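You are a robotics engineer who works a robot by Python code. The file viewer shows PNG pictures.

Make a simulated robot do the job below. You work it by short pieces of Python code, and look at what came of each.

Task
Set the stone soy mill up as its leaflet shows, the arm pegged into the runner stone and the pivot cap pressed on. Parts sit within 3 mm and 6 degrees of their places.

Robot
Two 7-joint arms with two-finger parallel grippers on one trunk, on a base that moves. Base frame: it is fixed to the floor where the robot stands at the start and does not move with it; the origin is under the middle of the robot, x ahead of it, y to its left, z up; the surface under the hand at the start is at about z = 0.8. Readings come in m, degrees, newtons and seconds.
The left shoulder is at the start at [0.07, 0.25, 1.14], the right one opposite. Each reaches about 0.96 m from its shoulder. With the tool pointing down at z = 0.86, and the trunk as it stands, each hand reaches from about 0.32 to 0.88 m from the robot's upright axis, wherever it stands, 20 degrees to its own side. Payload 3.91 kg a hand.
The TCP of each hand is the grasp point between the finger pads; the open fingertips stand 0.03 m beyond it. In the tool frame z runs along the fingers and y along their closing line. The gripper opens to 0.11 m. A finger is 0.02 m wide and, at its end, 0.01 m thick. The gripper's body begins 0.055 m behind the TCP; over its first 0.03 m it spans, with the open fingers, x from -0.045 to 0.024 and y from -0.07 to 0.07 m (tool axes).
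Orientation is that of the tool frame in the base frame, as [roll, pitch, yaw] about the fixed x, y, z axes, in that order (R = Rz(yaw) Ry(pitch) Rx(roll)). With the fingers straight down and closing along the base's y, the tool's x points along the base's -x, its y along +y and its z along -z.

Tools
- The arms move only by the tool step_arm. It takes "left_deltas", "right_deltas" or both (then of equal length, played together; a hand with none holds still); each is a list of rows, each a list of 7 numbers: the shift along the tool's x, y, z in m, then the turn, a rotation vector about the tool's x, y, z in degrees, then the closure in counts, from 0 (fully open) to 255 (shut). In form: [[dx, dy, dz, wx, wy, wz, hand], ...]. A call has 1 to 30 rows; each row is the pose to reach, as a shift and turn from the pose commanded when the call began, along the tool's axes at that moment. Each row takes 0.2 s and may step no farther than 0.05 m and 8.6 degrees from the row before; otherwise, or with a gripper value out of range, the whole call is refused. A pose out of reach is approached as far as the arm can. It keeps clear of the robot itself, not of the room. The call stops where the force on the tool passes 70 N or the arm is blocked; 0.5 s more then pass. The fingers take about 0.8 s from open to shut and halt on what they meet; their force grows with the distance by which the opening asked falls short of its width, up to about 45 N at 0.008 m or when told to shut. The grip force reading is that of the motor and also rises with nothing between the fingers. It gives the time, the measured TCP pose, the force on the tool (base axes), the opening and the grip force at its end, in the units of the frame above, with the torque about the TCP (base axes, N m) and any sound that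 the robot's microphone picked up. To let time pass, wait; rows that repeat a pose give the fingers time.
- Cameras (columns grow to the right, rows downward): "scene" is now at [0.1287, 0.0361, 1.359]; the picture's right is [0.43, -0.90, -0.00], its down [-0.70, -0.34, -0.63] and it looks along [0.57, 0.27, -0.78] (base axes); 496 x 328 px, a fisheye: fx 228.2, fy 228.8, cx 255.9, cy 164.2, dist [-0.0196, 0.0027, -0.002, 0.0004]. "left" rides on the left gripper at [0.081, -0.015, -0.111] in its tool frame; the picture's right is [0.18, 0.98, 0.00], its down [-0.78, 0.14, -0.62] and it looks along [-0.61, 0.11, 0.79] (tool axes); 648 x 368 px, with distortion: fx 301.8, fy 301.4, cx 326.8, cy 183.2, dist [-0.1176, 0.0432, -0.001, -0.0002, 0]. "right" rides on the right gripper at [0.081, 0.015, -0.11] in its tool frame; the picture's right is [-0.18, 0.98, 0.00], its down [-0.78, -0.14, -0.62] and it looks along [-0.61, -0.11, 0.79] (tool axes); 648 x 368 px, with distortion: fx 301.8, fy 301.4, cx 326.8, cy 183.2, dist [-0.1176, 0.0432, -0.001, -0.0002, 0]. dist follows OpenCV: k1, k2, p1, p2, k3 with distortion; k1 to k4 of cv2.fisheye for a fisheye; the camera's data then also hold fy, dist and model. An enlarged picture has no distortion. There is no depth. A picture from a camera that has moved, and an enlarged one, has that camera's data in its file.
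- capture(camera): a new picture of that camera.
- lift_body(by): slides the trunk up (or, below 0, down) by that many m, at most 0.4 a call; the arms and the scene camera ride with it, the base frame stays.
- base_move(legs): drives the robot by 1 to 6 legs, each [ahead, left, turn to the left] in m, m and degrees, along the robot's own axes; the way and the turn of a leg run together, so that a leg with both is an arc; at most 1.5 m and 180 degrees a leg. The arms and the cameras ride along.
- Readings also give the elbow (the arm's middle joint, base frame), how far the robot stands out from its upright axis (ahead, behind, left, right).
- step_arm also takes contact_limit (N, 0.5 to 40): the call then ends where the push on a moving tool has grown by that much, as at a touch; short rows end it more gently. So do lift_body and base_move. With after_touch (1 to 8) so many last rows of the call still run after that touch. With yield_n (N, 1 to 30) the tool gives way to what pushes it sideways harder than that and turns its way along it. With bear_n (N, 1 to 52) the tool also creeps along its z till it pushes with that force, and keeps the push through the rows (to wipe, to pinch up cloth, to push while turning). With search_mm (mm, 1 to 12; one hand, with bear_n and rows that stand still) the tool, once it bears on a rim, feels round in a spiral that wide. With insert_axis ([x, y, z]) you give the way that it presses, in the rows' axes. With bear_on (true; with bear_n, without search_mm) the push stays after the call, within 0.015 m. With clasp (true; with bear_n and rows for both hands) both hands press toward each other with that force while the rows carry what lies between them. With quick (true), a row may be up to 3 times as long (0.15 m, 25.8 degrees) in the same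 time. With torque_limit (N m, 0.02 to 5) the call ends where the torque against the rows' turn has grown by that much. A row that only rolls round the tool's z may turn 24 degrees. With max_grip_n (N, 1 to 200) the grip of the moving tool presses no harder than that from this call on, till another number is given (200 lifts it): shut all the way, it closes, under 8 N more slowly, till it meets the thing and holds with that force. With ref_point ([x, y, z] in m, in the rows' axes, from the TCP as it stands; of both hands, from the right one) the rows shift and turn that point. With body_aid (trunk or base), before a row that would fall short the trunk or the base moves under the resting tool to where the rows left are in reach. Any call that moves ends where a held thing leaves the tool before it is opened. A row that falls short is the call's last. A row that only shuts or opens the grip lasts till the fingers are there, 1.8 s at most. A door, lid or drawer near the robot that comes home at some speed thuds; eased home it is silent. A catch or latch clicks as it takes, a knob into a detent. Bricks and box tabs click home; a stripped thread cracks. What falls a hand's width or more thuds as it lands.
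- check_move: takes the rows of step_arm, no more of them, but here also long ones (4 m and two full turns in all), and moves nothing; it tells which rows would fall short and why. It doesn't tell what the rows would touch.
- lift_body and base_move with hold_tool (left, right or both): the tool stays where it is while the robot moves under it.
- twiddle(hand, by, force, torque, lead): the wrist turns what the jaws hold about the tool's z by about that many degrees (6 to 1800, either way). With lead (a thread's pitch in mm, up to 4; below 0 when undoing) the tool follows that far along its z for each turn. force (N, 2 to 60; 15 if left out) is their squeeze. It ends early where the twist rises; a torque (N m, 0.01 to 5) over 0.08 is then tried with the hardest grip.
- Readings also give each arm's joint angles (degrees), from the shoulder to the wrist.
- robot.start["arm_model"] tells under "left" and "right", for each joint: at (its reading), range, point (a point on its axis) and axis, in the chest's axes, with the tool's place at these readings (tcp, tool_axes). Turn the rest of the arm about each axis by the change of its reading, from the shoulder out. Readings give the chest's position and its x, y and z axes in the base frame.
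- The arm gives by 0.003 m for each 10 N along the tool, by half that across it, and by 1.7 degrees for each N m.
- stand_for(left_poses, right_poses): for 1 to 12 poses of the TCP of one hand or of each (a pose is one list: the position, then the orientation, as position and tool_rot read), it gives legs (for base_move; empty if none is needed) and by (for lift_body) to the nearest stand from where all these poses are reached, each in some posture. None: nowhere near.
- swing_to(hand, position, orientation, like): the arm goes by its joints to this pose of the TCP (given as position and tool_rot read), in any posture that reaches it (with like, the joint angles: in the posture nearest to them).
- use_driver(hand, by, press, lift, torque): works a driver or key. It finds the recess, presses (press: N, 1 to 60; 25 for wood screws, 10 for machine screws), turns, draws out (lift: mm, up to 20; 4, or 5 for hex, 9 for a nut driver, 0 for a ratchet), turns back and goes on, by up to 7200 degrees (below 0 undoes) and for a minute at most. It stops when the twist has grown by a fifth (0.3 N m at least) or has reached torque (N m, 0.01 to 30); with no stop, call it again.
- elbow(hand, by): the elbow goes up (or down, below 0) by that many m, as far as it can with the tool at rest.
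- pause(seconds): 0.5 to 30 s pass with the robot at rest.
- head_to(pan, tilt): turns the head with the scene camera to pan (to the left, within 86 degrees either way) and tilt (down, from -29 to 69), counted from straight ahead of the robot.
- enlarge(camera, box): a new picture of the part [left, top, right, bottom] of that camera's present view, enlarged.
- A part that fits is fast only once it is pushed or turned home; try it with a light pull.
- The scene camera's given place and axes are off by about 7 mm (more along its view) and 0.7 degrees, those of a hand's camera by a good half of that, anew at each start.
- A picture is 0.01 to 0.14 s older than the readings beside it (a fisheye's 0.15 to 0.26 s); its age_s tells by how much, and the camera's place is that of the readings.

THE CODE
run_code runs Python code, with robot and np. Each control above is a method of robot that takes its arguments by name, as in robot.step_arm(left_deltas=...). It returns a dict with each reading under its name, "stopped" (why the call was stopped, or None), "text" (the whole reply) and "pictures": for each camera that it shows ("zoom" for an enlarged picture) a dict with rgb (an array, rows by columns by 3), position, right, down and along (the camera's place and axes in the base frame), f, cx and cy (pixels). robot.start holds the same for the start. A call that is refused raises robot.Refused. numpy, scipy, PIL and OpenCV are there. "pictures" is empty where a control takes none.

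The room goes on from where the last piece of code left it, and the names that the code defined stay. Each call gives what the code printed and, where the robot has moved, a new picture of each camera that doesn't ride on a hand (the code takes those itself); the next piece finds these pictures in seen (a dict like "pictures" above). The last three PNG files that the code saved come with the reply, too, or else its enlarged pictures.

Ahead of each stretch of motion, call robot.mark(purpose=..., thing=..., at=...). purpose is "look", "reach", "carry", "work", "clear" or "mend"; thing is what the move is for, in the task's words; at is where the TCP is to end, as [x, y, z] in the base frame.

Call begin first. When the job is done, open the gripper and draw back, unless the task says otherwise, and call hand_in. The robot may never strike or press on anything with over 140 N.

Request:
begin()

```text
The code runs in /workdir/runs/start0.
time: 0.0
left_position: [0.5088, 0.2587, 1.0935]
left_tool_rot: [-179.9, -0.1, 180.0]
left_force: [0.8, -0.1, 0.9]
left_wrist_torque: [0.01, 0.0, 0.0]
left_finger_gap: 0.1101
left_gripper_force: 0.0
left_joint angles: [84.9, 50.5, -59.9, 113.1, 97.6, -115.2, 63.4]
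left_elbow: [0.3361, 0.5487, 1.1247]
right_position: [0.4861, -0.1231, 1.1694]
right_tool_rot: [-179.9, -0.1, 180.0]
right_force: [-0.6, -0.2, 0.3]
right_wrist_torque: [-0.02, 0.01, 0.0]
right_finger_gap: 0.1099
right_gripper_force: 0.0
right_joint angles: [99.6, 32.7, -66.5, 108.3, -72.2, 114.1, -98.9]
right_elbow: [0.4116, -0.4511, 1.2061]
trunk travel left (down, up): [-0.575, 0.365]
robot x, y, heading: [-0.0, -0.001, 0.1]
stands out: [0.563, 0.29, 0.631, 0.529]
chest position: [0.0025, -0.0004, 1.1393]
chest axes: [[1.0, 0.0, -0.0039], [0.0, 1.0, -0.0005], [0.0039, 0.0005, 1.0]]
head pan, tilt: [25.7, 50.7]
at 0 s; pictures: scene
```

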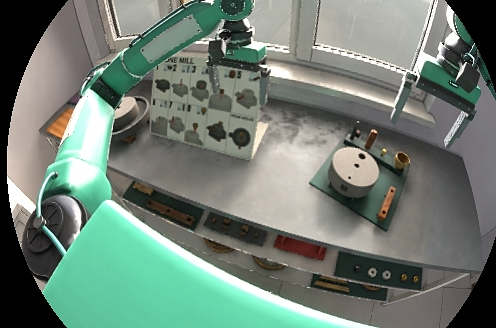

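```python
from PIL import Image
import cv2
print(robot.start.keys())
def save(p,name,scale=1):
    im=Image.fromarray(p['rgb'])
    if scale!=1: im=im.resize((int(im.width*scale),int(im.height*scale)),Image.LANCZOS)
    im.save(name)
r=robot.enlarge(camera='scene',box=[140,45,280,165]); print(r['text']); save(r['pictures']['zoom'],'a.png')
print({k:v for k,v in r['pictures']['zoom'].items() if k!='rgb'}, r['pictures']['zoom']['rgb'].shape)
r=robot.enlarge(camera='scene',box=[300,110,430,235]); save(r['pictures']['zoom'],'b.png')
r=robot.enlarge(camera='scene',box=[70,70,190,170]); save(r['pictures']['zoom'],'c.png')
```

```text
dict_keys(['stopped', 'text', 'time', 'left_position', 'left_tool_rot', 'left_force', 'left_wrist_torque', 'left_finger_gap', 'left_gripper_force', 'left_joint angles', 'left_elbow', 'right_position', 'right_tool_rot', 'right_force', 'right_wrist_torque', 'right_finger_gap', 'right_gripper_force', 'right_joint angles', 'right_elbow', 'trunk travel left (down, up)', 'robot x, y, heading', 'stands out', 'chest position', 'chest axes', 'head pan, tilt', 'pictures', 'arm_model'])
2.90 times; it has an f, cx and cy of its own
{'position': array([0.1287, 0.0361, 1.359 ]), 'right': array([ 0.4334, -0.9012, -0.0012]), 'down': array([-0.6998, -0.3356, -0.6306]), 'along': array([ 0.5679,  0.2741, -0.7761]), 'f': 662.4, 'cx': 417.9, 'cy': 460.9, 'age_s': 0.218} (496, 496, 3)
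at 0 s; pictures: a.png, b.png, c.png
```

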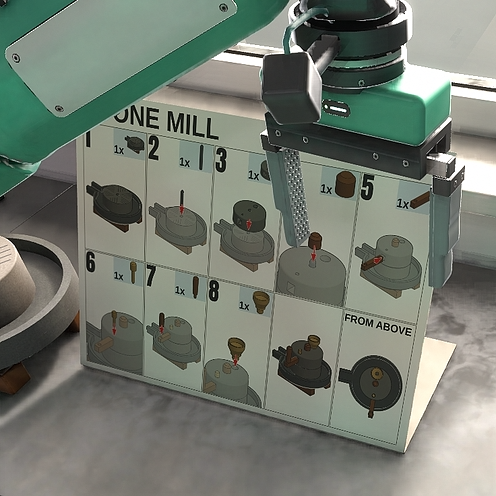

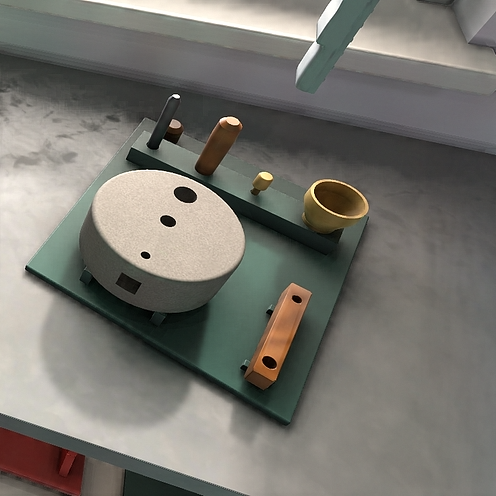

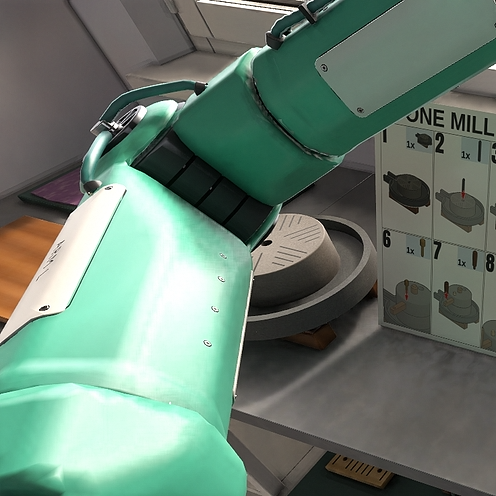

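```python
L0=robot.capture(camera='left')['pictures']['left']; save(L0,'l.png',1.5)
R0=robot.capture(camera='right')['pictures']['right']; save(R0,'r.png',1.5)
S0=robot.capture(camera='scene')['pictures']['scene']; save(S0,'s.png',2.5)
for p in (L0,R0,S0): print({k:v for k,v in p.items() if k!='rgb'})
print(robot.start['arm_model'])
```

```text
{'position': array([0.4275, 0.2442, 1.2061]), 'right': array([-1.773e-01,  9.841e-01, -1.000e-04]), 'down': array([0.7766, 0.1399, 0.6142]), 'along': array([ 0.6046,  0.1089, -0.7891]), 'f': 301.8, 'cx': 326.8, 'cy': 183.2, 'fy': 301.4, 'dist': array([-0.1176,  0.0432, -0.001 , -0.0002,  0.    ]), 'model': 'radial', 'age_s': 0.053}
{'position': array([ 0.4061, -0.1075,  1.2804]), 'right': array([ 1.788e-01,  9.839e-01, -7.000e-04]), 'down': array([ 0.7758, -0.1405,  0.6151]), 'along': array([ 0.6051, -0.1105, -0.7885]), 'f': 301.8, 'cx': 326.8, 'cy': 183.2, 'fy': 301.4, 'dist': array([-0.1176,  0.0432, -0.001 , -0.0002,  0.    ]), 'model': 'radial', 'age_s': 0.038}
{'position': array([0.1287, 0.0361, 1.359 ]), 'right': array([ 0.4334, -0.9012, -0.0012]), 'down': array([-0.6998, -0.3356, -0.6306]), 'along': array([ 0.5679,  0.2741, -0.7761]), 'f': 228.2, 'cx': 255.9, 'cy': 164.2, 'fy': 228.8, 'dist': array([-0.0196,  0.0027, -0.002 ,  0.0004]), 'model': 'fisheye', 'age_s': 0.218}
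{'left': {'at': [84.92, 50.49, -59.85, 113.11, 97.6, -115.21, 63.39], 'range': [[-66.0, 170.0], [-23.0, 147.0], [-147.0, 147.0], [2.0, 144.0], [-164.0, 164.0], [-115.0, 115.0], [-172.0, 172.0]], 'point': [[0.0656, 0.1738, 0.0007], [0.0656, 0.2494, 0.0007], [0.1416, 0.342, -0.0057], [0.3333, 0.547, -0.0118], [0.3981, 0.4611, 0.0415], [0.4992, 0.2576, 0.1495], [0.4995, 0.2575, 0.0945]], 'axis': [[0.0, -1.0, -0.0005], [0.0847, -0.0005, 0.9964], [-0.6339, -0.7715, 0.0535], [0.3129, -0.3191, -0.8946], [-0.4017, 0.809, -0.4291], [-0.8944, -0.4471, -0.0056], [-0.0065, 0.0006, 1.0]], 'slides': [False, False, False, False, False, False, False], 'tcp': [0.5004, 0.2574, -0.0405], 'tool_axes': [[-1.0, 0.0008, -0.0065], [0.0008, 1.0, -0.0006], [0.0065, -0.0006, -1.0]]}, 'right': {'at': [99.59, 32.74, -66.47, 108.27, -72.16, 114.08, -98.93], 'range': [[-66.0, 170.0], [-23.0, 147.0], [-147.0, 147.0], [2.0, 144.0], [-164.0, 164.0], [-115.0, 115.0], [-172.0, 172.0]], 'point': [[0.0656, -0.175, 0.0005], [0.0656, -0.2506, 0.0005], [0.165, -0.3155, 0.0176], [0.4055, -0.4515, 0.0673], [0.4404, -0.3502, 0.1215], [0.4755, -0.1233, 0.2244], [0.4759, -0.1233, 0.1694]], 'axis': [[0.0, -1.0, -0.0005], [0.1705, 0.0005, -0.9854], [0.8288, -0.5409, 0.1431], [-0.369, -0.3362, 0.8665], [0.1394, 0.9017, 0.4093], [-0.9878, 0.1557, -0.0067], [0.0068, 0.0004, -1.0]], 'slides': [False, False, False, False, False, False, False], 'tcp': [0.4768, -0.1233, 0.0344], 'tool_axes': [[-1.0, 0.0005, -0.0068], [0.0005, 1.0, 0.0004], [0.0068, 0.0004, -1.0]]}}
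at 0 s; pictures: l.png, r.png, s.png
```

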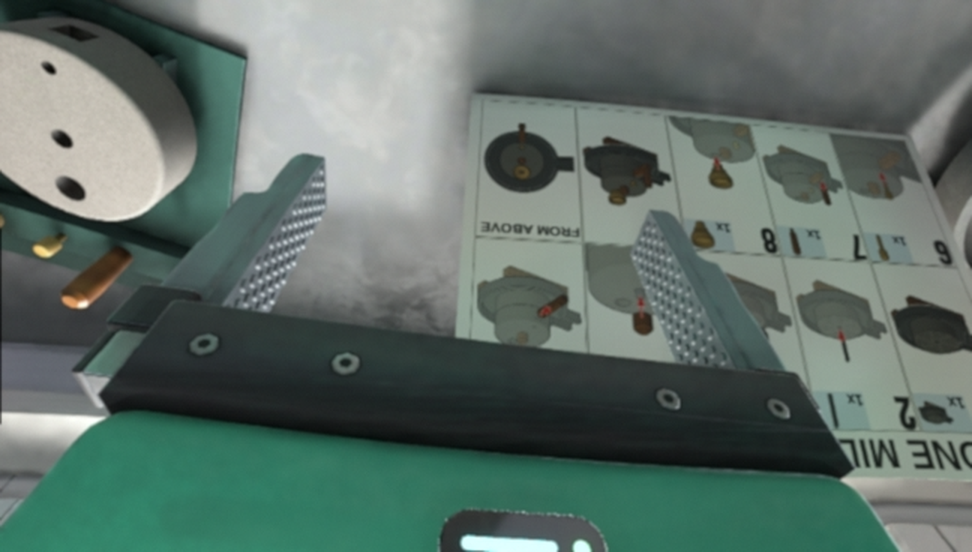

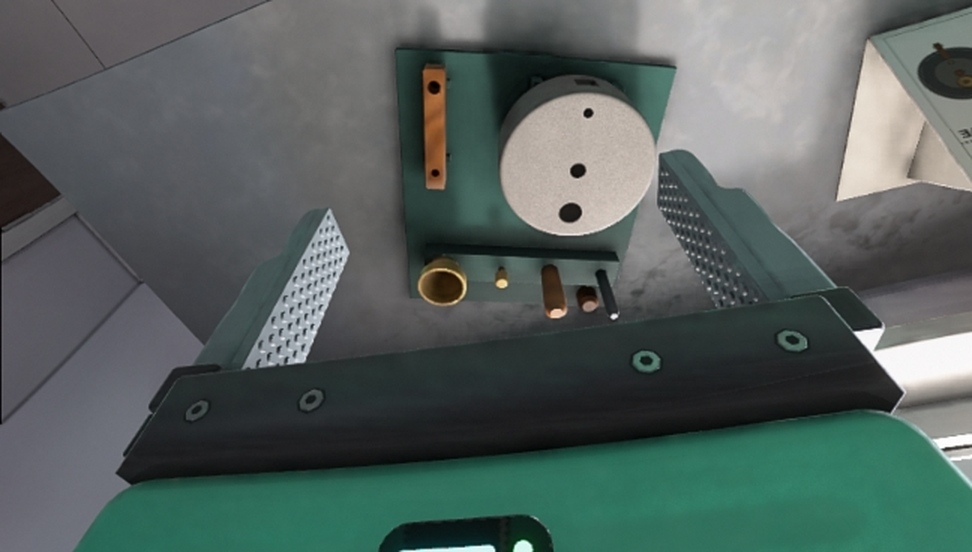

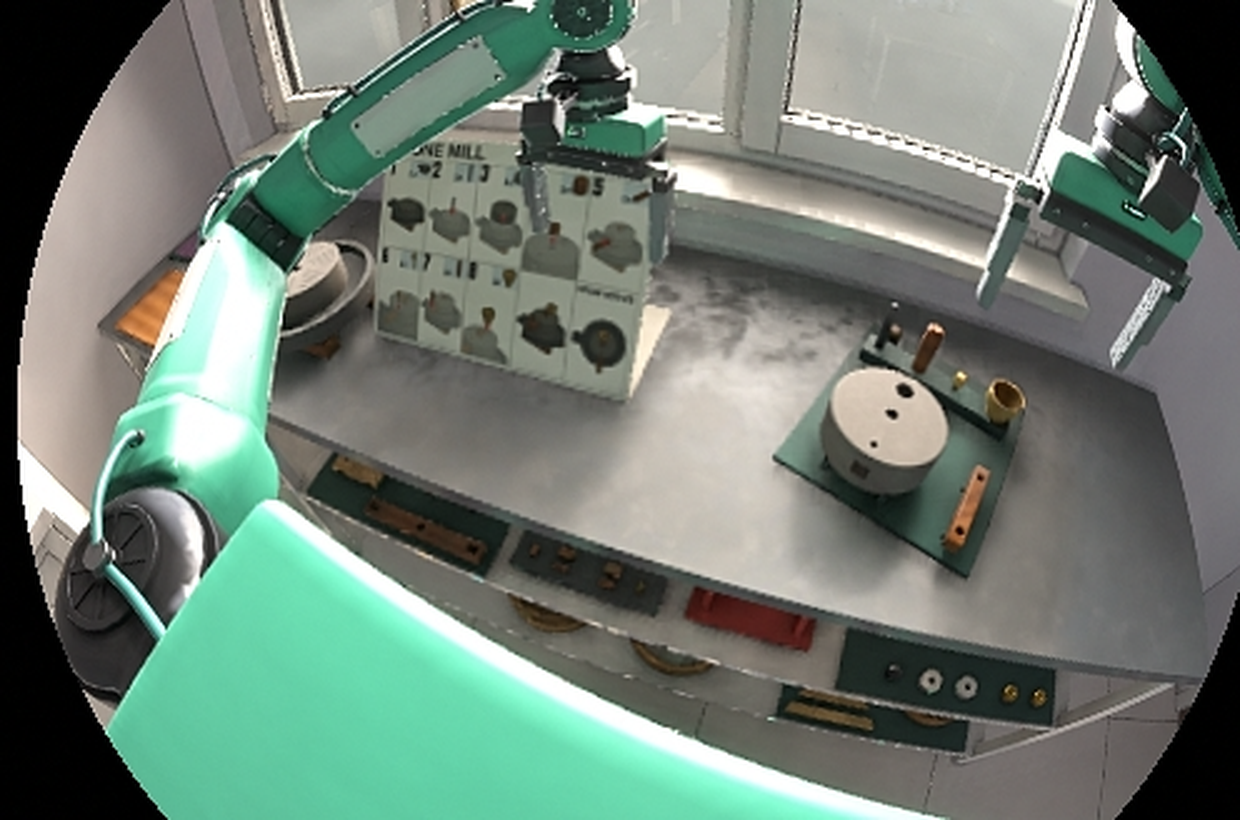

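```python
def zoom(cam,box,name=None,scale=1,rot=False):
    r=robot.enlarge(camera=cam,box=box); p=r['pictures']['zoom']
    if name:
        im=Image.fromarray(p['rgb'])
        if rot: im=im.rotate(180)
        if scale!=1: im=im.resize((int(im.width*scale),int(im.height*scale)),Image.LANCZOS)
        im.save(name)
    return p
zoom('scene',[148,58,208,118],'a.png',2)
zoom('scene',[148,95,208,155],'b.png',2)
zoom('scene',[200,100,260,160],'c.png',2)
```

```text
at 0 s; pictures: a.png, b.png, c.png
```

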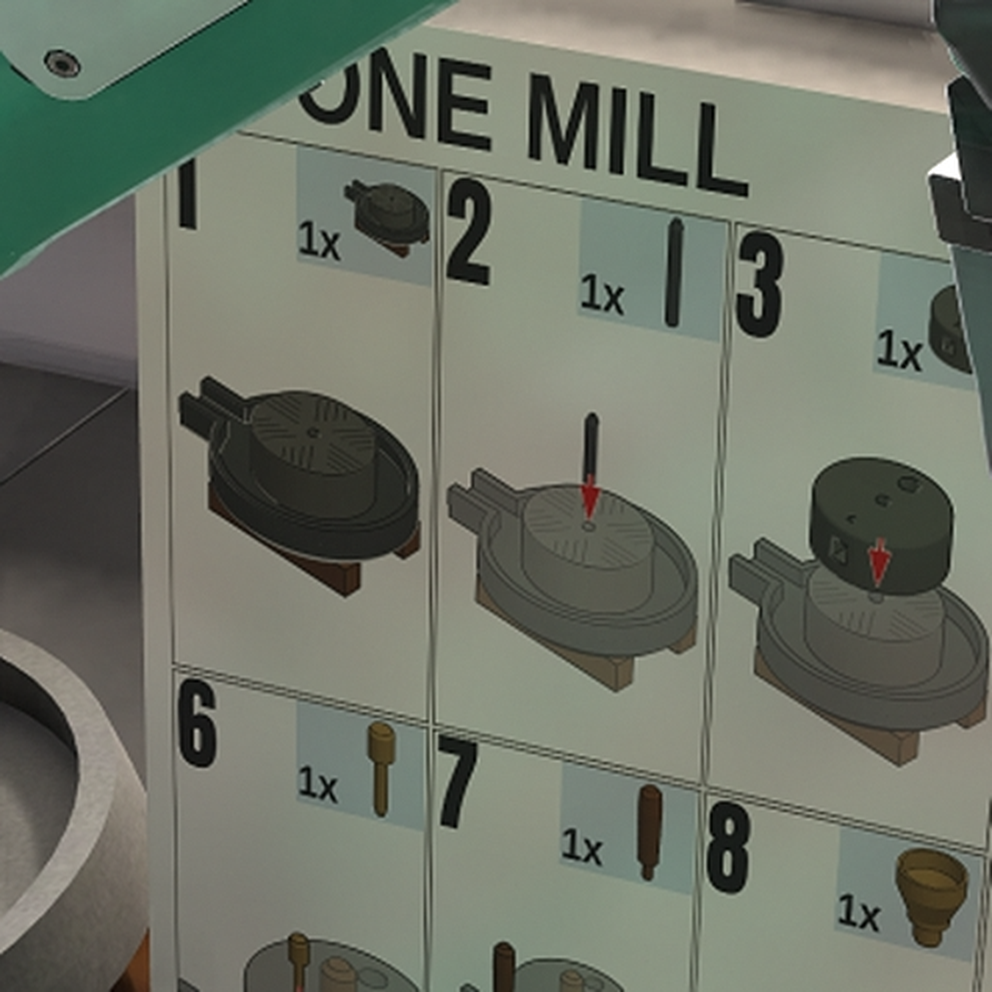

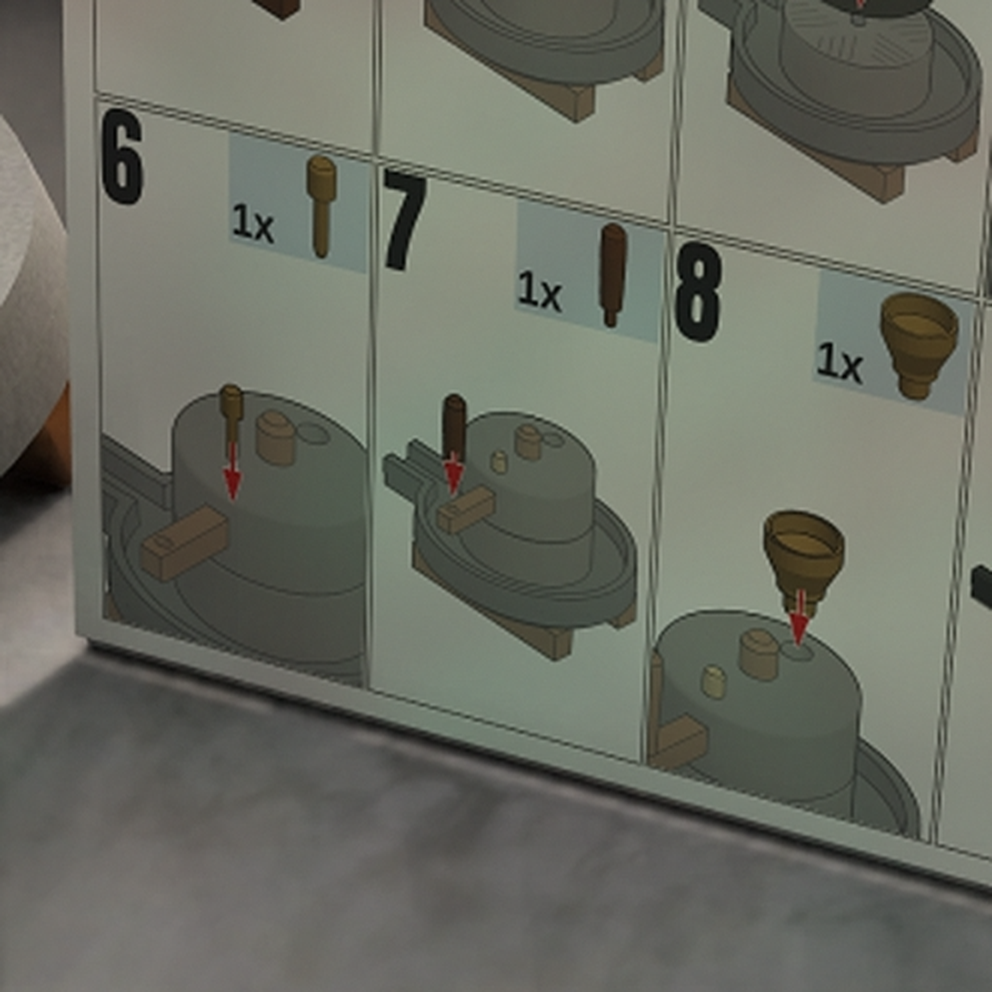

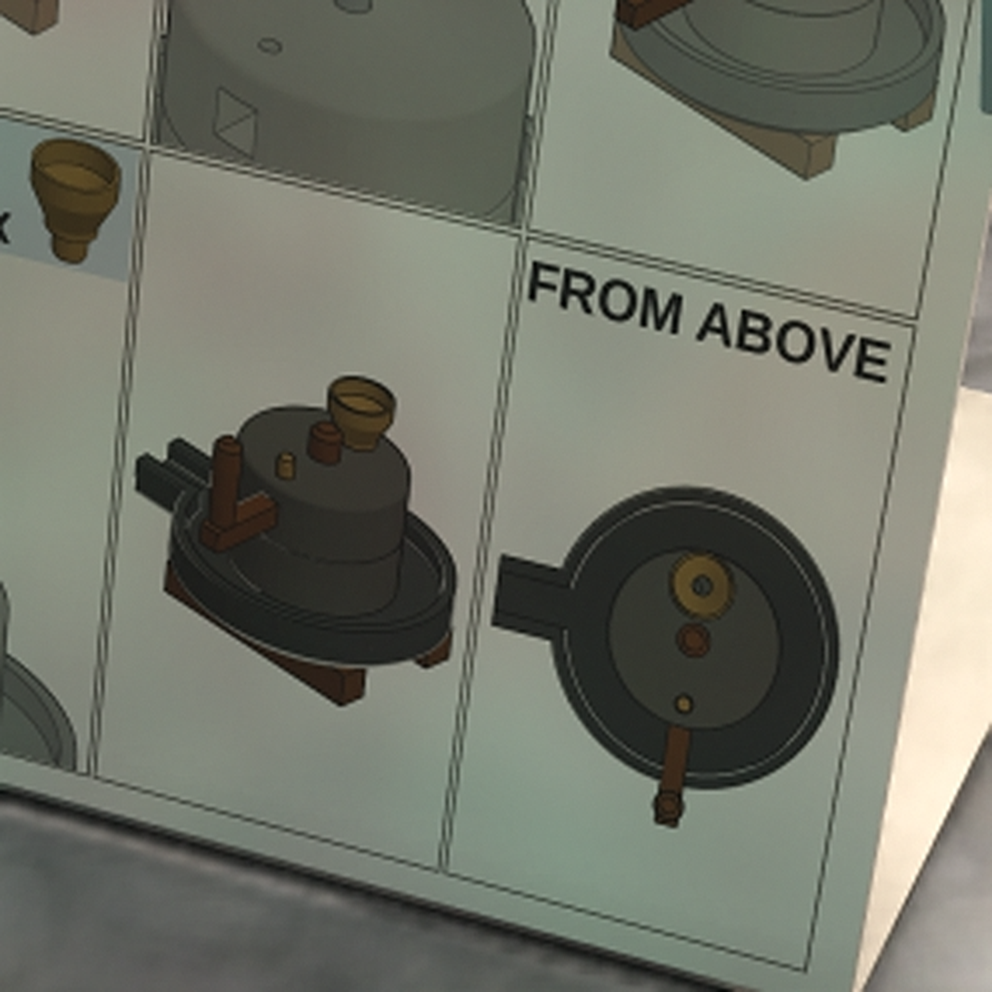

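```python
zoom('left',[305,60,445,160],'a.png',1.6,True)
zoom('left',[430,70,620,180],'b.png',1.6,True)
zoom('left',[300,150,450,240],'c.png',1.6,True)
```

```text
at 0 s; pictures: a.png, b.png, c.png
```

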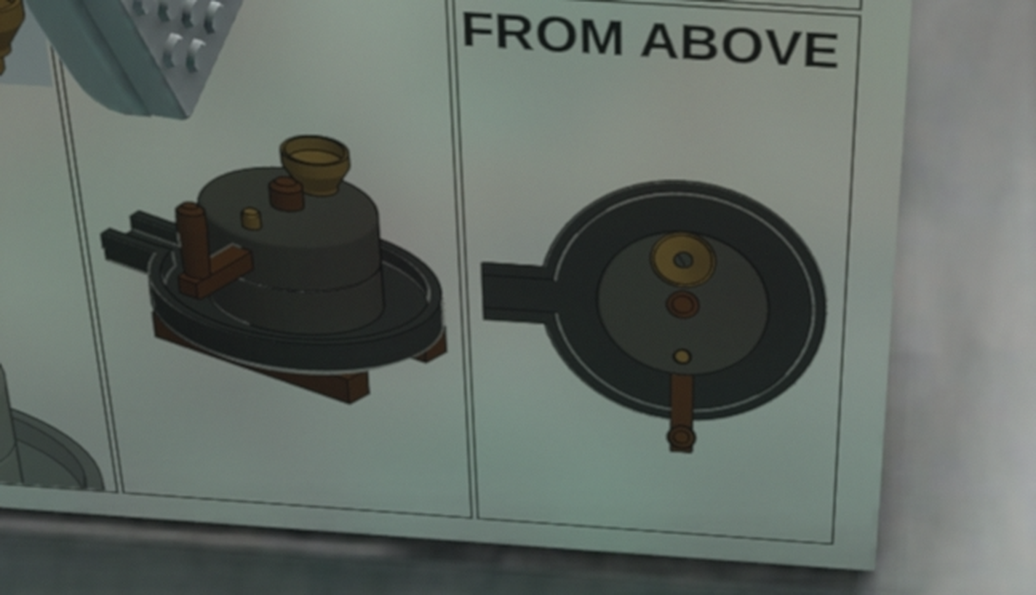

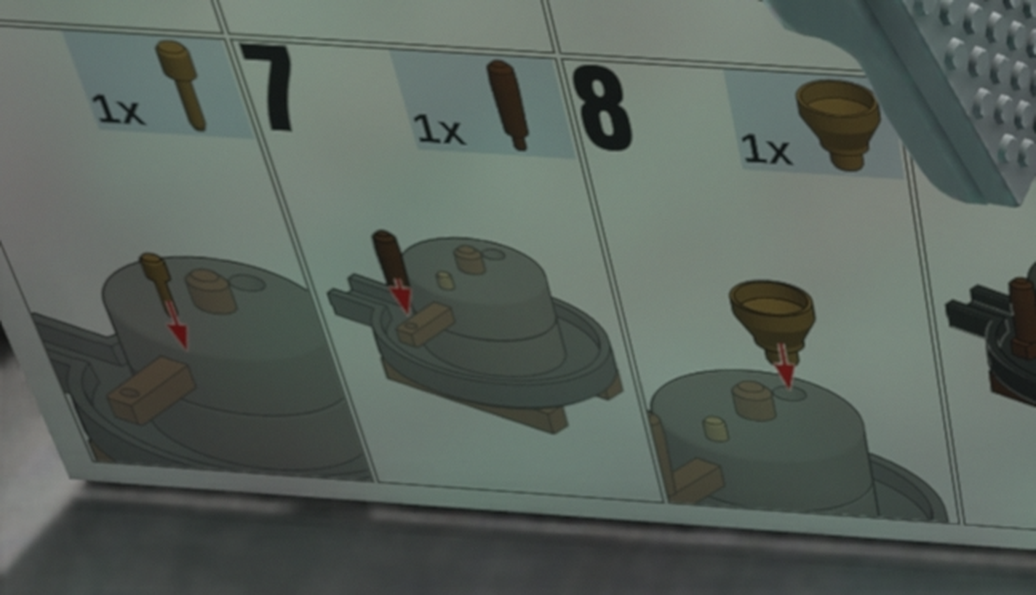

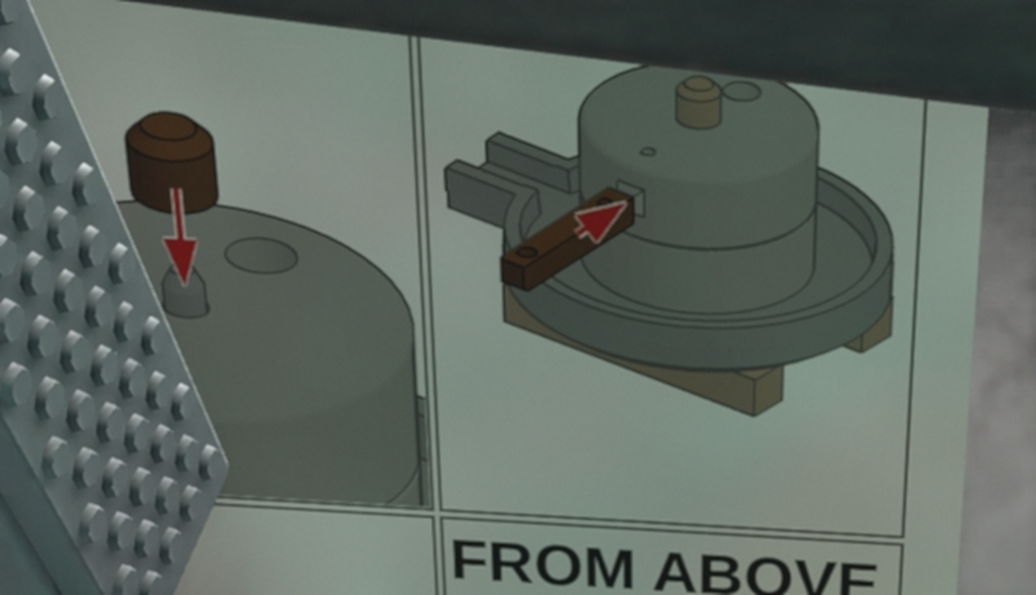

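```python
from scipy.spatial.transform import Rotation as Rot
from scipy.optimize import least_squares
def ray(p,u,v):
    f=p['f']; fy=p.get('fy',f)
    K=np.array([[f,0,p['cx']],[0,fy,p['cy']],[0,0,1.]])
    pt=np.array([[[u,v]]],float)
    m=p.get('model')
    if m=='fisheye': x,y=cv2.fisheye.undistortPoints(pt,K,np.array(p['dist'],float))[0,0]
    elif m=='radial': x,y=cv2.undistortPointsIter(pt,K,np.array(p['dist'],float),None,None,(3,100,1e-9))[0,0]
    else: x,y=(u-p['cx'])/f,(v-p['cy'])/fy
    d=np.array(p['right'])*x+np.array(p['down'])*y+np.array(p['along'])
    return np.array(p['position'],float),d/np.linalg.norm(d)
def proj(p,X):
    X=np.atleast_2d(np.array(X,float))-np.array(p['position'])
    c=np.stack([X@np.array(p['right']),X@np.array(p['down']),X@np.array(p['along'])],1)
    f=p['f']; fy=p.get('fy',f)
    K=np.array([[f,0,p['cx']],[0,fy,p['cy']],[0,0,1.]])
    m=p.get('model')
    if m=='fisheye': o=cv2.fisheye.projectPoints(c.reshape(-1,1,3),np.zeros(3),np.zeros(3),K,np.array(p['dist'],float))[0].reshape(-1,2)
    elif m=='radial': o=cv2.projectPoints(c,np.zeros(3),np.zeros(3),K,np.array(p['dist'],float))[0].reshape(-1,2)
    else: o=np.stack([c[:,0]/c[:,2]*f+p['cx'],c[:,1]/c[:,2]*fy+p['cy']],1)
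    return o
def onz(p,u,v,z):
    o,d=ray(p,u,v); return o+d*(z-o[2])/d[2]
def tri(obs):
    A=np.zeros((3,3));b=np.zeros(3);rs=[]
    for p,u,v in obs:
        o,d=ray(p,u,v); M=np.eye(3)-np.outer(d,d); A+=M;b+=M@o; rs.append((o,M))
    X=np.linalg.solve(A,b)
    return X,[round(float(np.linalg.norm(M@(X-o))),4) for o,M in rs]
np.set_printoptions(precision=4,suppress=True,linewidth=150)
ZR=zoom('right',[250,20,460,230],'a.png',1.5); print(ZR['rgb'].shape)
ZS=zoom('scene',[300,110,430,235],'b.png',2)
ZL=zoom('left',[0,0,180,220],'c.png',1.5); print(ZL['rgb'].shape)
```

```text
(372, 648, 3)
(372, 648, 3)
at 0 s; pictures: a.png, b.png, c.png
```

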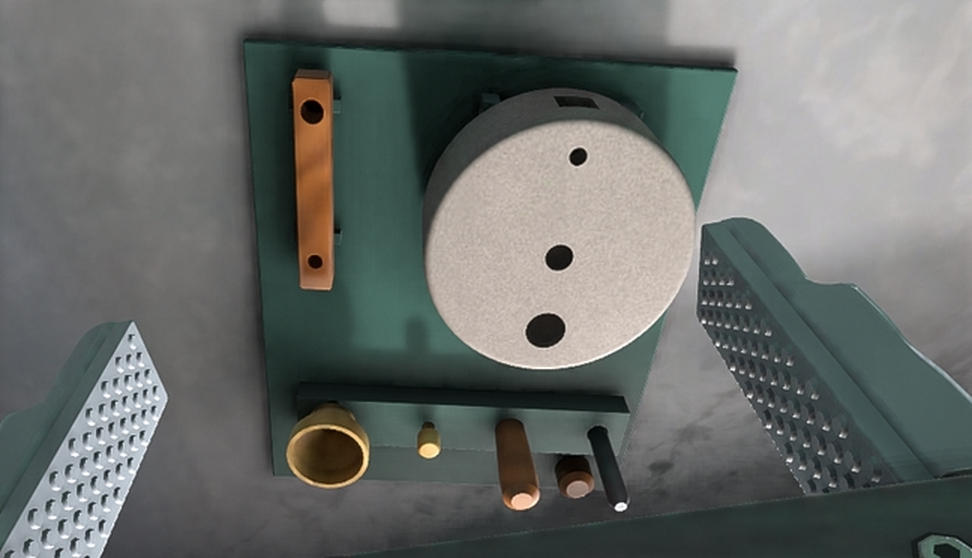

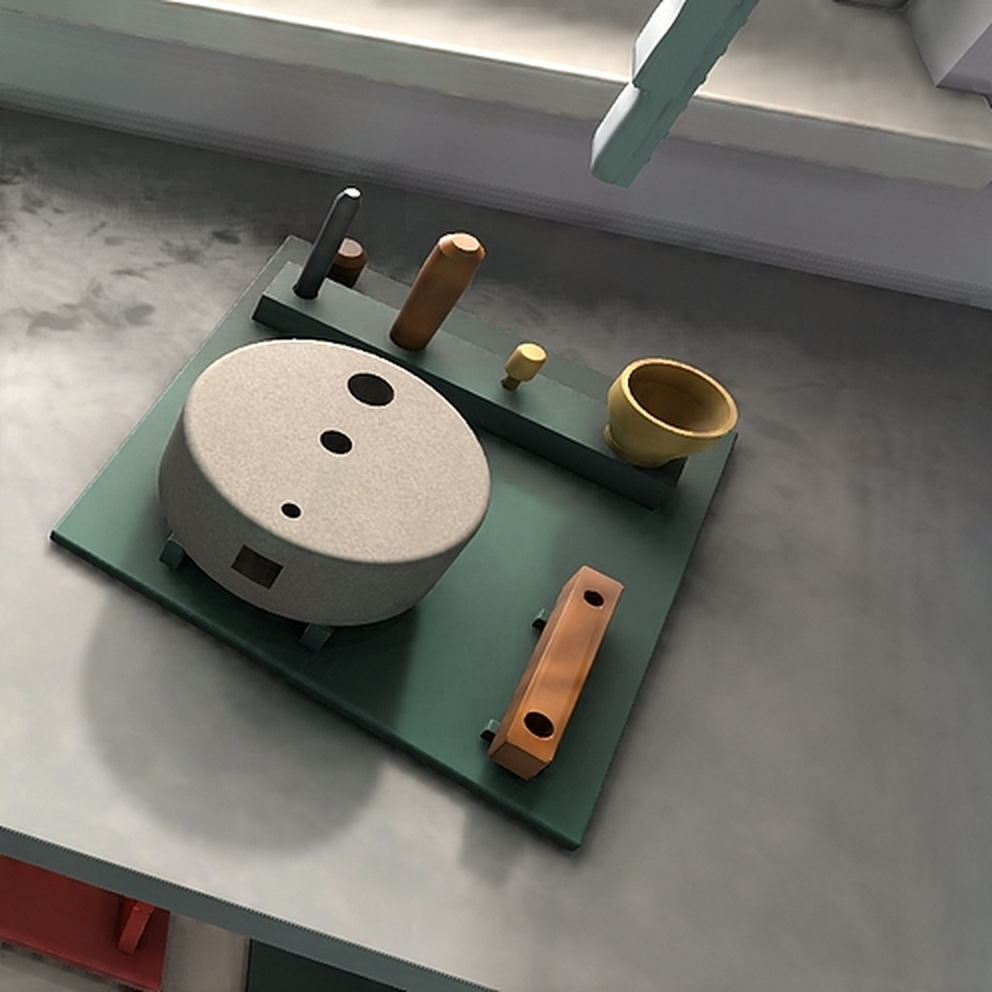

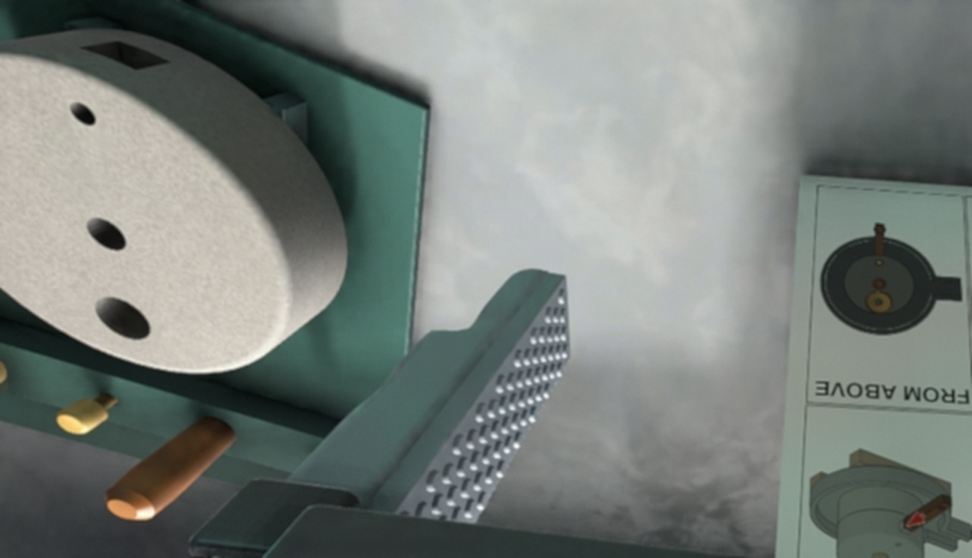

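```python
def o(p,u,v,s): return (p,(u+0.5)/s-0.5,(v+0.5)/s-0.5)
pts={
'center':[o(ZR,559,257.5,1.5),o(ZS,336,442,2),o(ZL,106.5,234,1.5)],
'feed':[o(ZR,545.5,330,1.5),o(ZS,370.5,389.5,2),o(ZL,123,318,1.5)],
'peghole':[o(ZR,578,157,1.5),o(ZS,290.5,510.5,2),o(ZL,82.5,113.5,1.5)],
'handletop':[o(ZR,521.5,501,1.5),o(ZS,464,243,2),o(ZL,123,507,1.5)],
'pegtop':[o(ZR,429,450,1.5),o(ZS,532,353,2),o(ZL,69,423,1.5)],
'pintop':[o(ZR,620.5,506.5,1.5),o(ZS,352,192,2)],
'captop':[o(ZR,578,488,1.5),o(ZS,350,248,2)],
'hopper':[o(ZR,327,456,1.5),o(ZS,680,398,2)],
'armbig':[o(ZR,312,112,1.5),o(ZS,538.5,724,2)],
'armsmall':[o(ZR,315.5,262,1.5),o(ZS,594,598,2)],
'tray1':[o(ZR,737,70,1.5),o(ZS,51,535,2),o(ZL,428,107,1.5)],
'tray2':[o(ZR,245,41,1.5),o(ZS,578,846,2)],
'pinbase':[o(ZR,598,433,1.5),o(ZS,306,291,2)],
'handlebase':[o(ZR,510,430,1.5),o(ZS,408,338,2)],
'socket':[o(ZR,577,101,1.5),o(ZS,256,566,2),o(ZL,126,55,1.5)],
}
P={}
for k,v in pts.items():
    P[k],e=tri(v); print(k,P[k],e)
z=P['center'][2]
for u,v in [(426,265),(695,225),(550,368),(570,120)]:
    X=onz(*o(ZR,u,v,1.5),z); print(X,np.linalg.norm(X-onz(*o(ZR,559,257.5,1.5),z)))
```

```text
center [ 0.5988 -0.0596  0.8858] [0.0015, 0.0029, 0.0019]
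feed [ 0.6433 -0.0702  0.8858] [0.0016, 0.0031, 0.0019]
peghole [ 0.5454 -0.0468  0.8859] [0.0016, 0.0029, 0.002]
handletop [ 0.754  -0.0966  0.9091] [0.0025, 0.0037, 0.0016]
pegtop [ 0.74   -0.155   0.8607] [0.0023, 0.004, 0.0022]
pintop [ 0.7792 -0.0324  0.9018] [0.0019, 0.0019]
captop [ 0.8256 -0.0507  0.828 ] [0.0025, 0.0025]
hopper [ 0.7366 -0.2287  0.8581] [0.0012, 0.0012]
armbig [ 0.5148 -0.1837  0.8303] [0.0007, 0.0007]
armsmall [ 0.604  -0.2054  0.8277] [0.0009, 0.0009]
tray1 [0.5402 0.0565 0.8066] [0.0021, 0.0031, 0.002]
tray2 [ 0.4778 -0.2163  0.8013] [0.0009, 0.0009]
pinbase [ 0.7768 -0.0327  0.8238] [0.0022, 0.0022]
handlebase [ 0.7654 -0.0973  0.8202] [0.0019, 0.0019]
socket [ 0.5263 -0.0421  0.8598] [0.0011, 0.0027, 0.0021]
[ 0.5917 -0.1321  0.8858] 0.07359815125885585
[0.5946 0.0141 0.8858] 0.07330116017922617
[ 0.6723 -0.0688  0.8858] 0.0725096410717481
[ 0.5281 -0.0492  0.8858] 0.0729900613504402
at 0 s; pictures: none, as the robot has not moved
```

```python
ZB=zoom('scene',[85,80,165,160],'a.png',2)
ZB2=zoom('left',[540,0,648,200],'b.png',1.5)
for n,(u,v) in dict(edge1=(272,415),edge2=(700,577),edge3=(1200,680),farR=(1155,393),leafBL=(378,337),leafBR=(628,400),leafBack=(670,308),edgeL=(100,325)).items():
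    print(n,onz(*o(S0,u,v,2.5),0.80))
print(tri([o(S0,628,400,2.5),o(L0,474,94,1.5)]),tri([o(S0,378,337,2.5),o(L0,908,135,1.5)]))
```

```text
edge1 [0.2951 0.7228 0.8   ]
edge2 [0.3631 0.0802 0.8   ]
edge3 [ 0.4426 -0.6651  0.8   ]
farR [ 0.9987 -0.6248  0.8   ]
leafBL [0.4949 0.666  0.8   ]
leafBR [0.5475 0.256  0.8   ]
leafBack [0.7364 0.2799 0.8   ]
edgeL [0.2153 1.5228 0.8   ]
(array([0.5386, 0.2506, 0.8126]), [0.0007, 0.0007]) (array([0.4961, 0.6695, 0.7992]), [0.0018, 0.0018])
at 0 s; pictures: a.png, b.png
```

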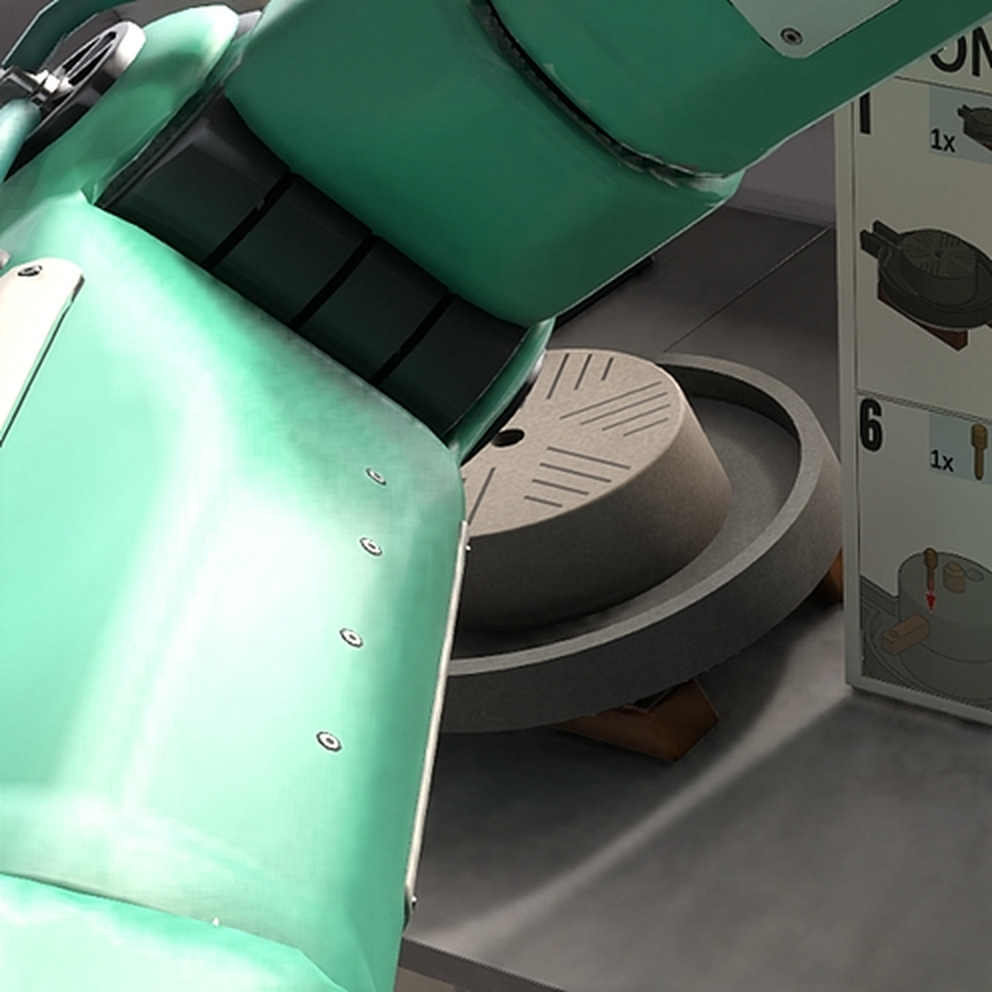

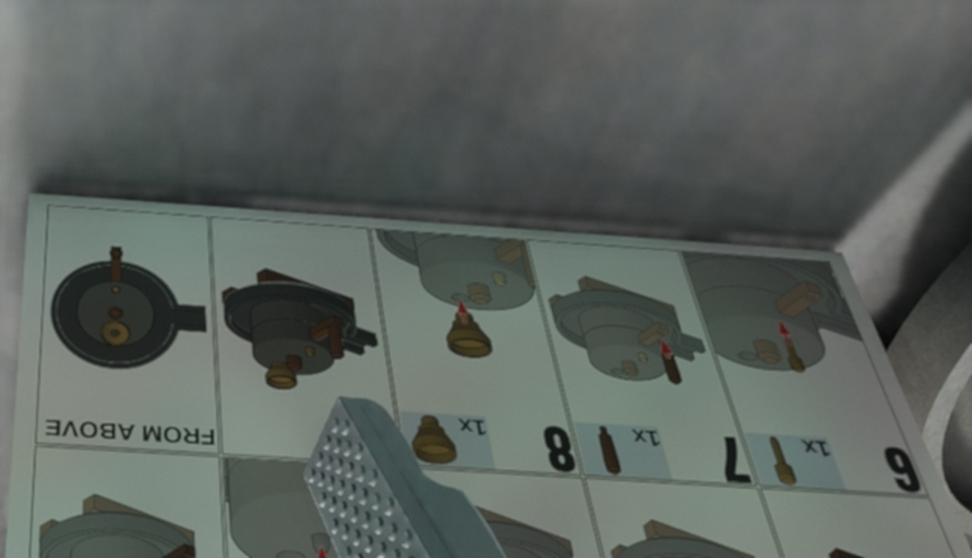

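```python
for z in (0.88,0.9,0.92):
    c=onz(*o(ZB,509,437,2),z)
    print(z,c,[round(np.linalg.norm(onz(*o(ZB,u,v,2),z)-c),4) for u,v in [(600,350),(683,400),(620,485),(480,537)]])
print('foot',onz(*o(ZB,672,762,2),0.8),onz(*o(ZB,718,722,2),0.8))
ZT=zoom('scene',[140,30,290,170],'a.png',2)
ZT2=zoom('scene',[20,60,140,180],'b.png',2)
ZT3=zoom('left',[440,200,648,368],'c.png',1.5)
```

```text
0.88 [0.5067 0.8581 0.88  ] [np.float64(0.0763), np.float64(0.0786), np.float64(0.079), np.float64(0.0798)]
0.9 [0.4909 0.8238 0.9   ] [np.float64(0.0732), np.float64(0.0753), np.float64(0.0757), np.float64(0.0765)]
0.92 [0.4751 0.7895 0.92  ] [np.float64(0.07), np.float64(0.072), np.float64(0.0724), np.float64(0.0731)]
foot [0.421  0.7114 0.8   ] [0.4501 0.7125 0.8   ]
at 0 s; pictures: a.png, b.png, c.png
```

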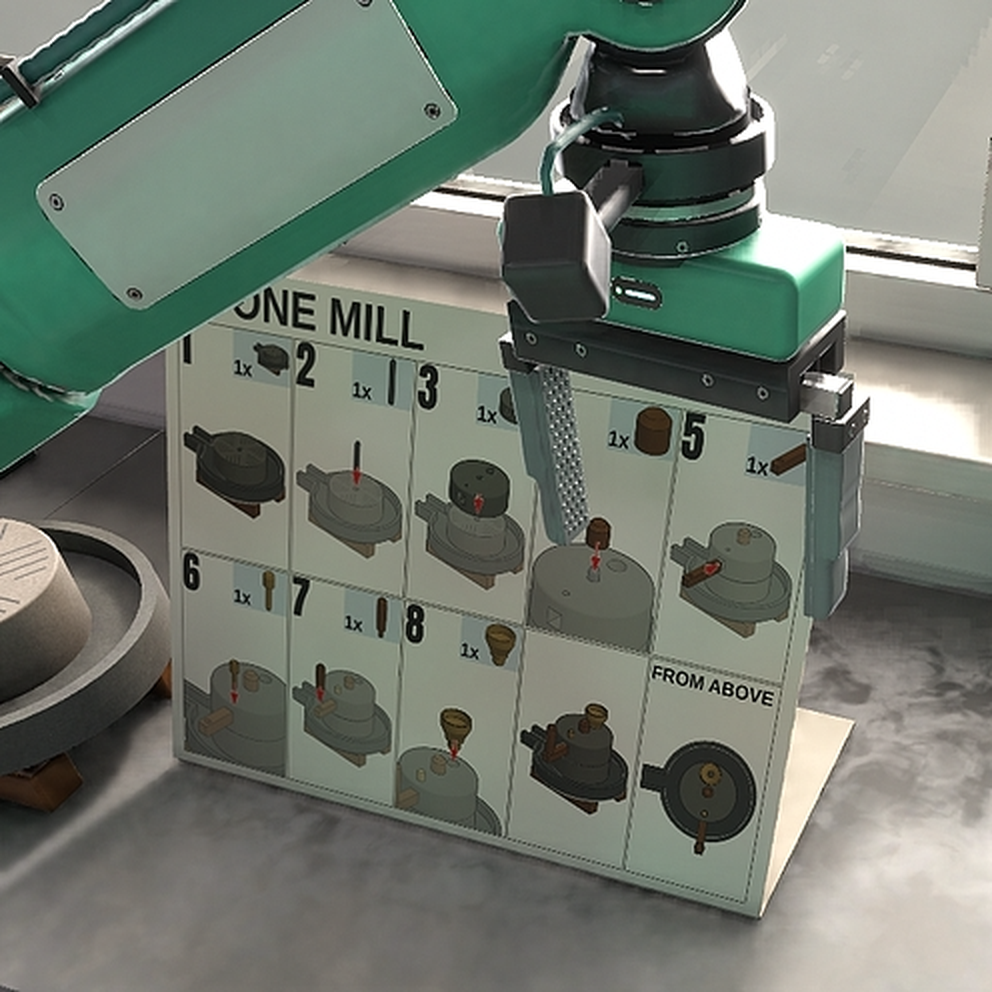

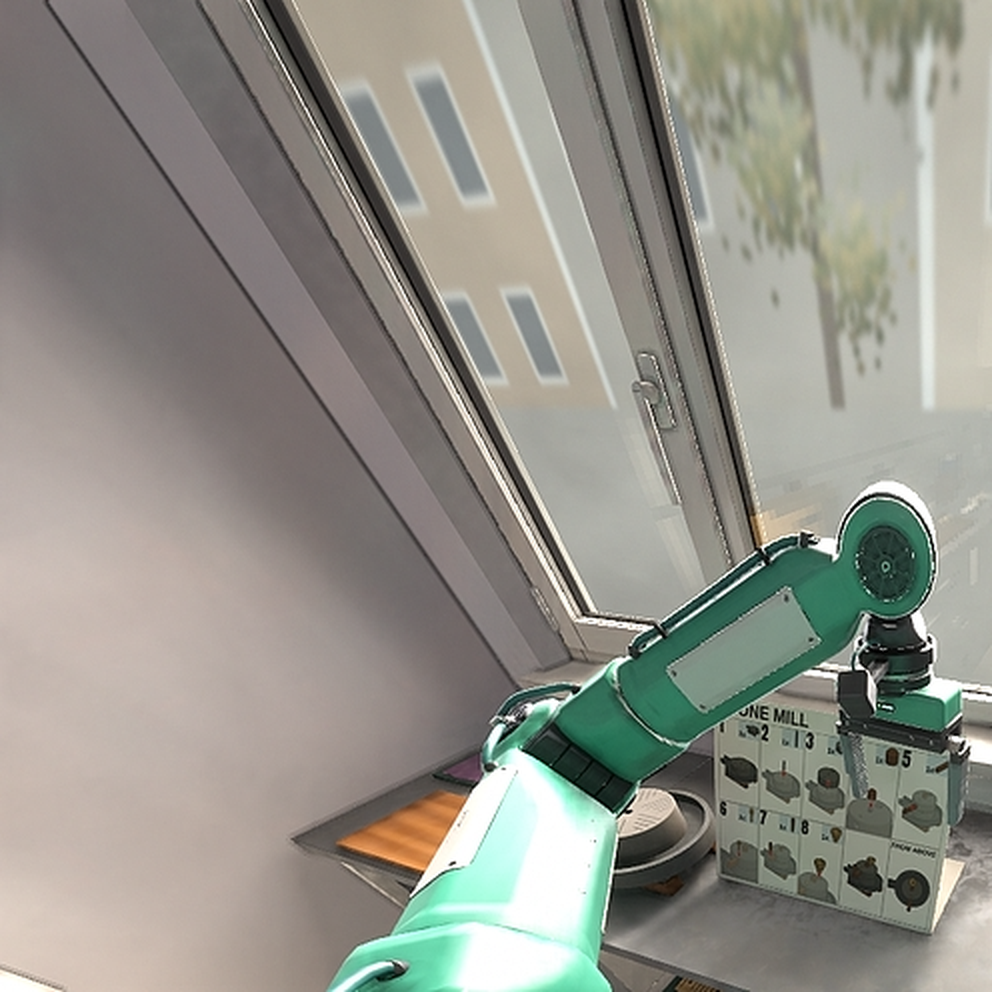

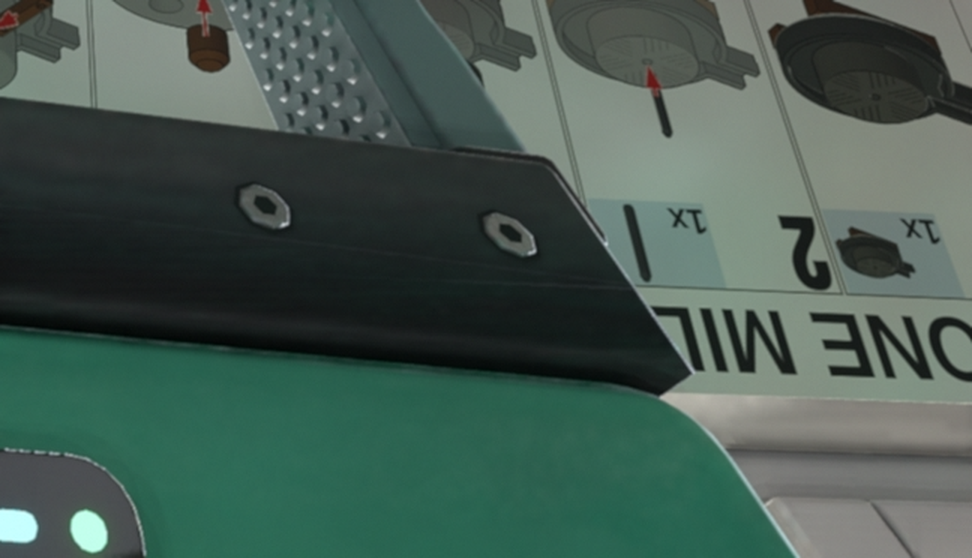

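```python
print(tri([o(ZT,297,341,2),o(ZT3,842,295,1.5)]))
print(tri([o(ZT,356,442,2),o(ZT3,668,134,1.5)]))
print(tri([o(ZT,598,530,2),o(ZT3,208,48,1.5)]))
print(tri([o(ZT,312,300,2),o(ZT3,790,373,1.5)]))
print(tri([o(ZT,178,758,2),o(ZB2,838,252,1.5)]),tri([o(ZT,760,916,2),o(ZB2,31,194,1.5)]))
```

```text
(array([0.6403, 0.5957, 1.0382]), [0.0019, 0.0019])
(array([0.626 , 0.5579, 0.9906]), [0.0001, 0.0001])
(array([0.625 , 0.3905, 0.9785]), [0.0012, 0.0012])
(array([0.7028, 0.6398, 1.0287]), [0.0017, 0.0017])
(array([0.4957, 0.6704, 0.8022]), [0.0001, 0.0001]) (array([0.5403, 0.2502, 0.8047]), [0.0012, 0.0012])
at 0 s; pictures: none, as the robot has not moved
```

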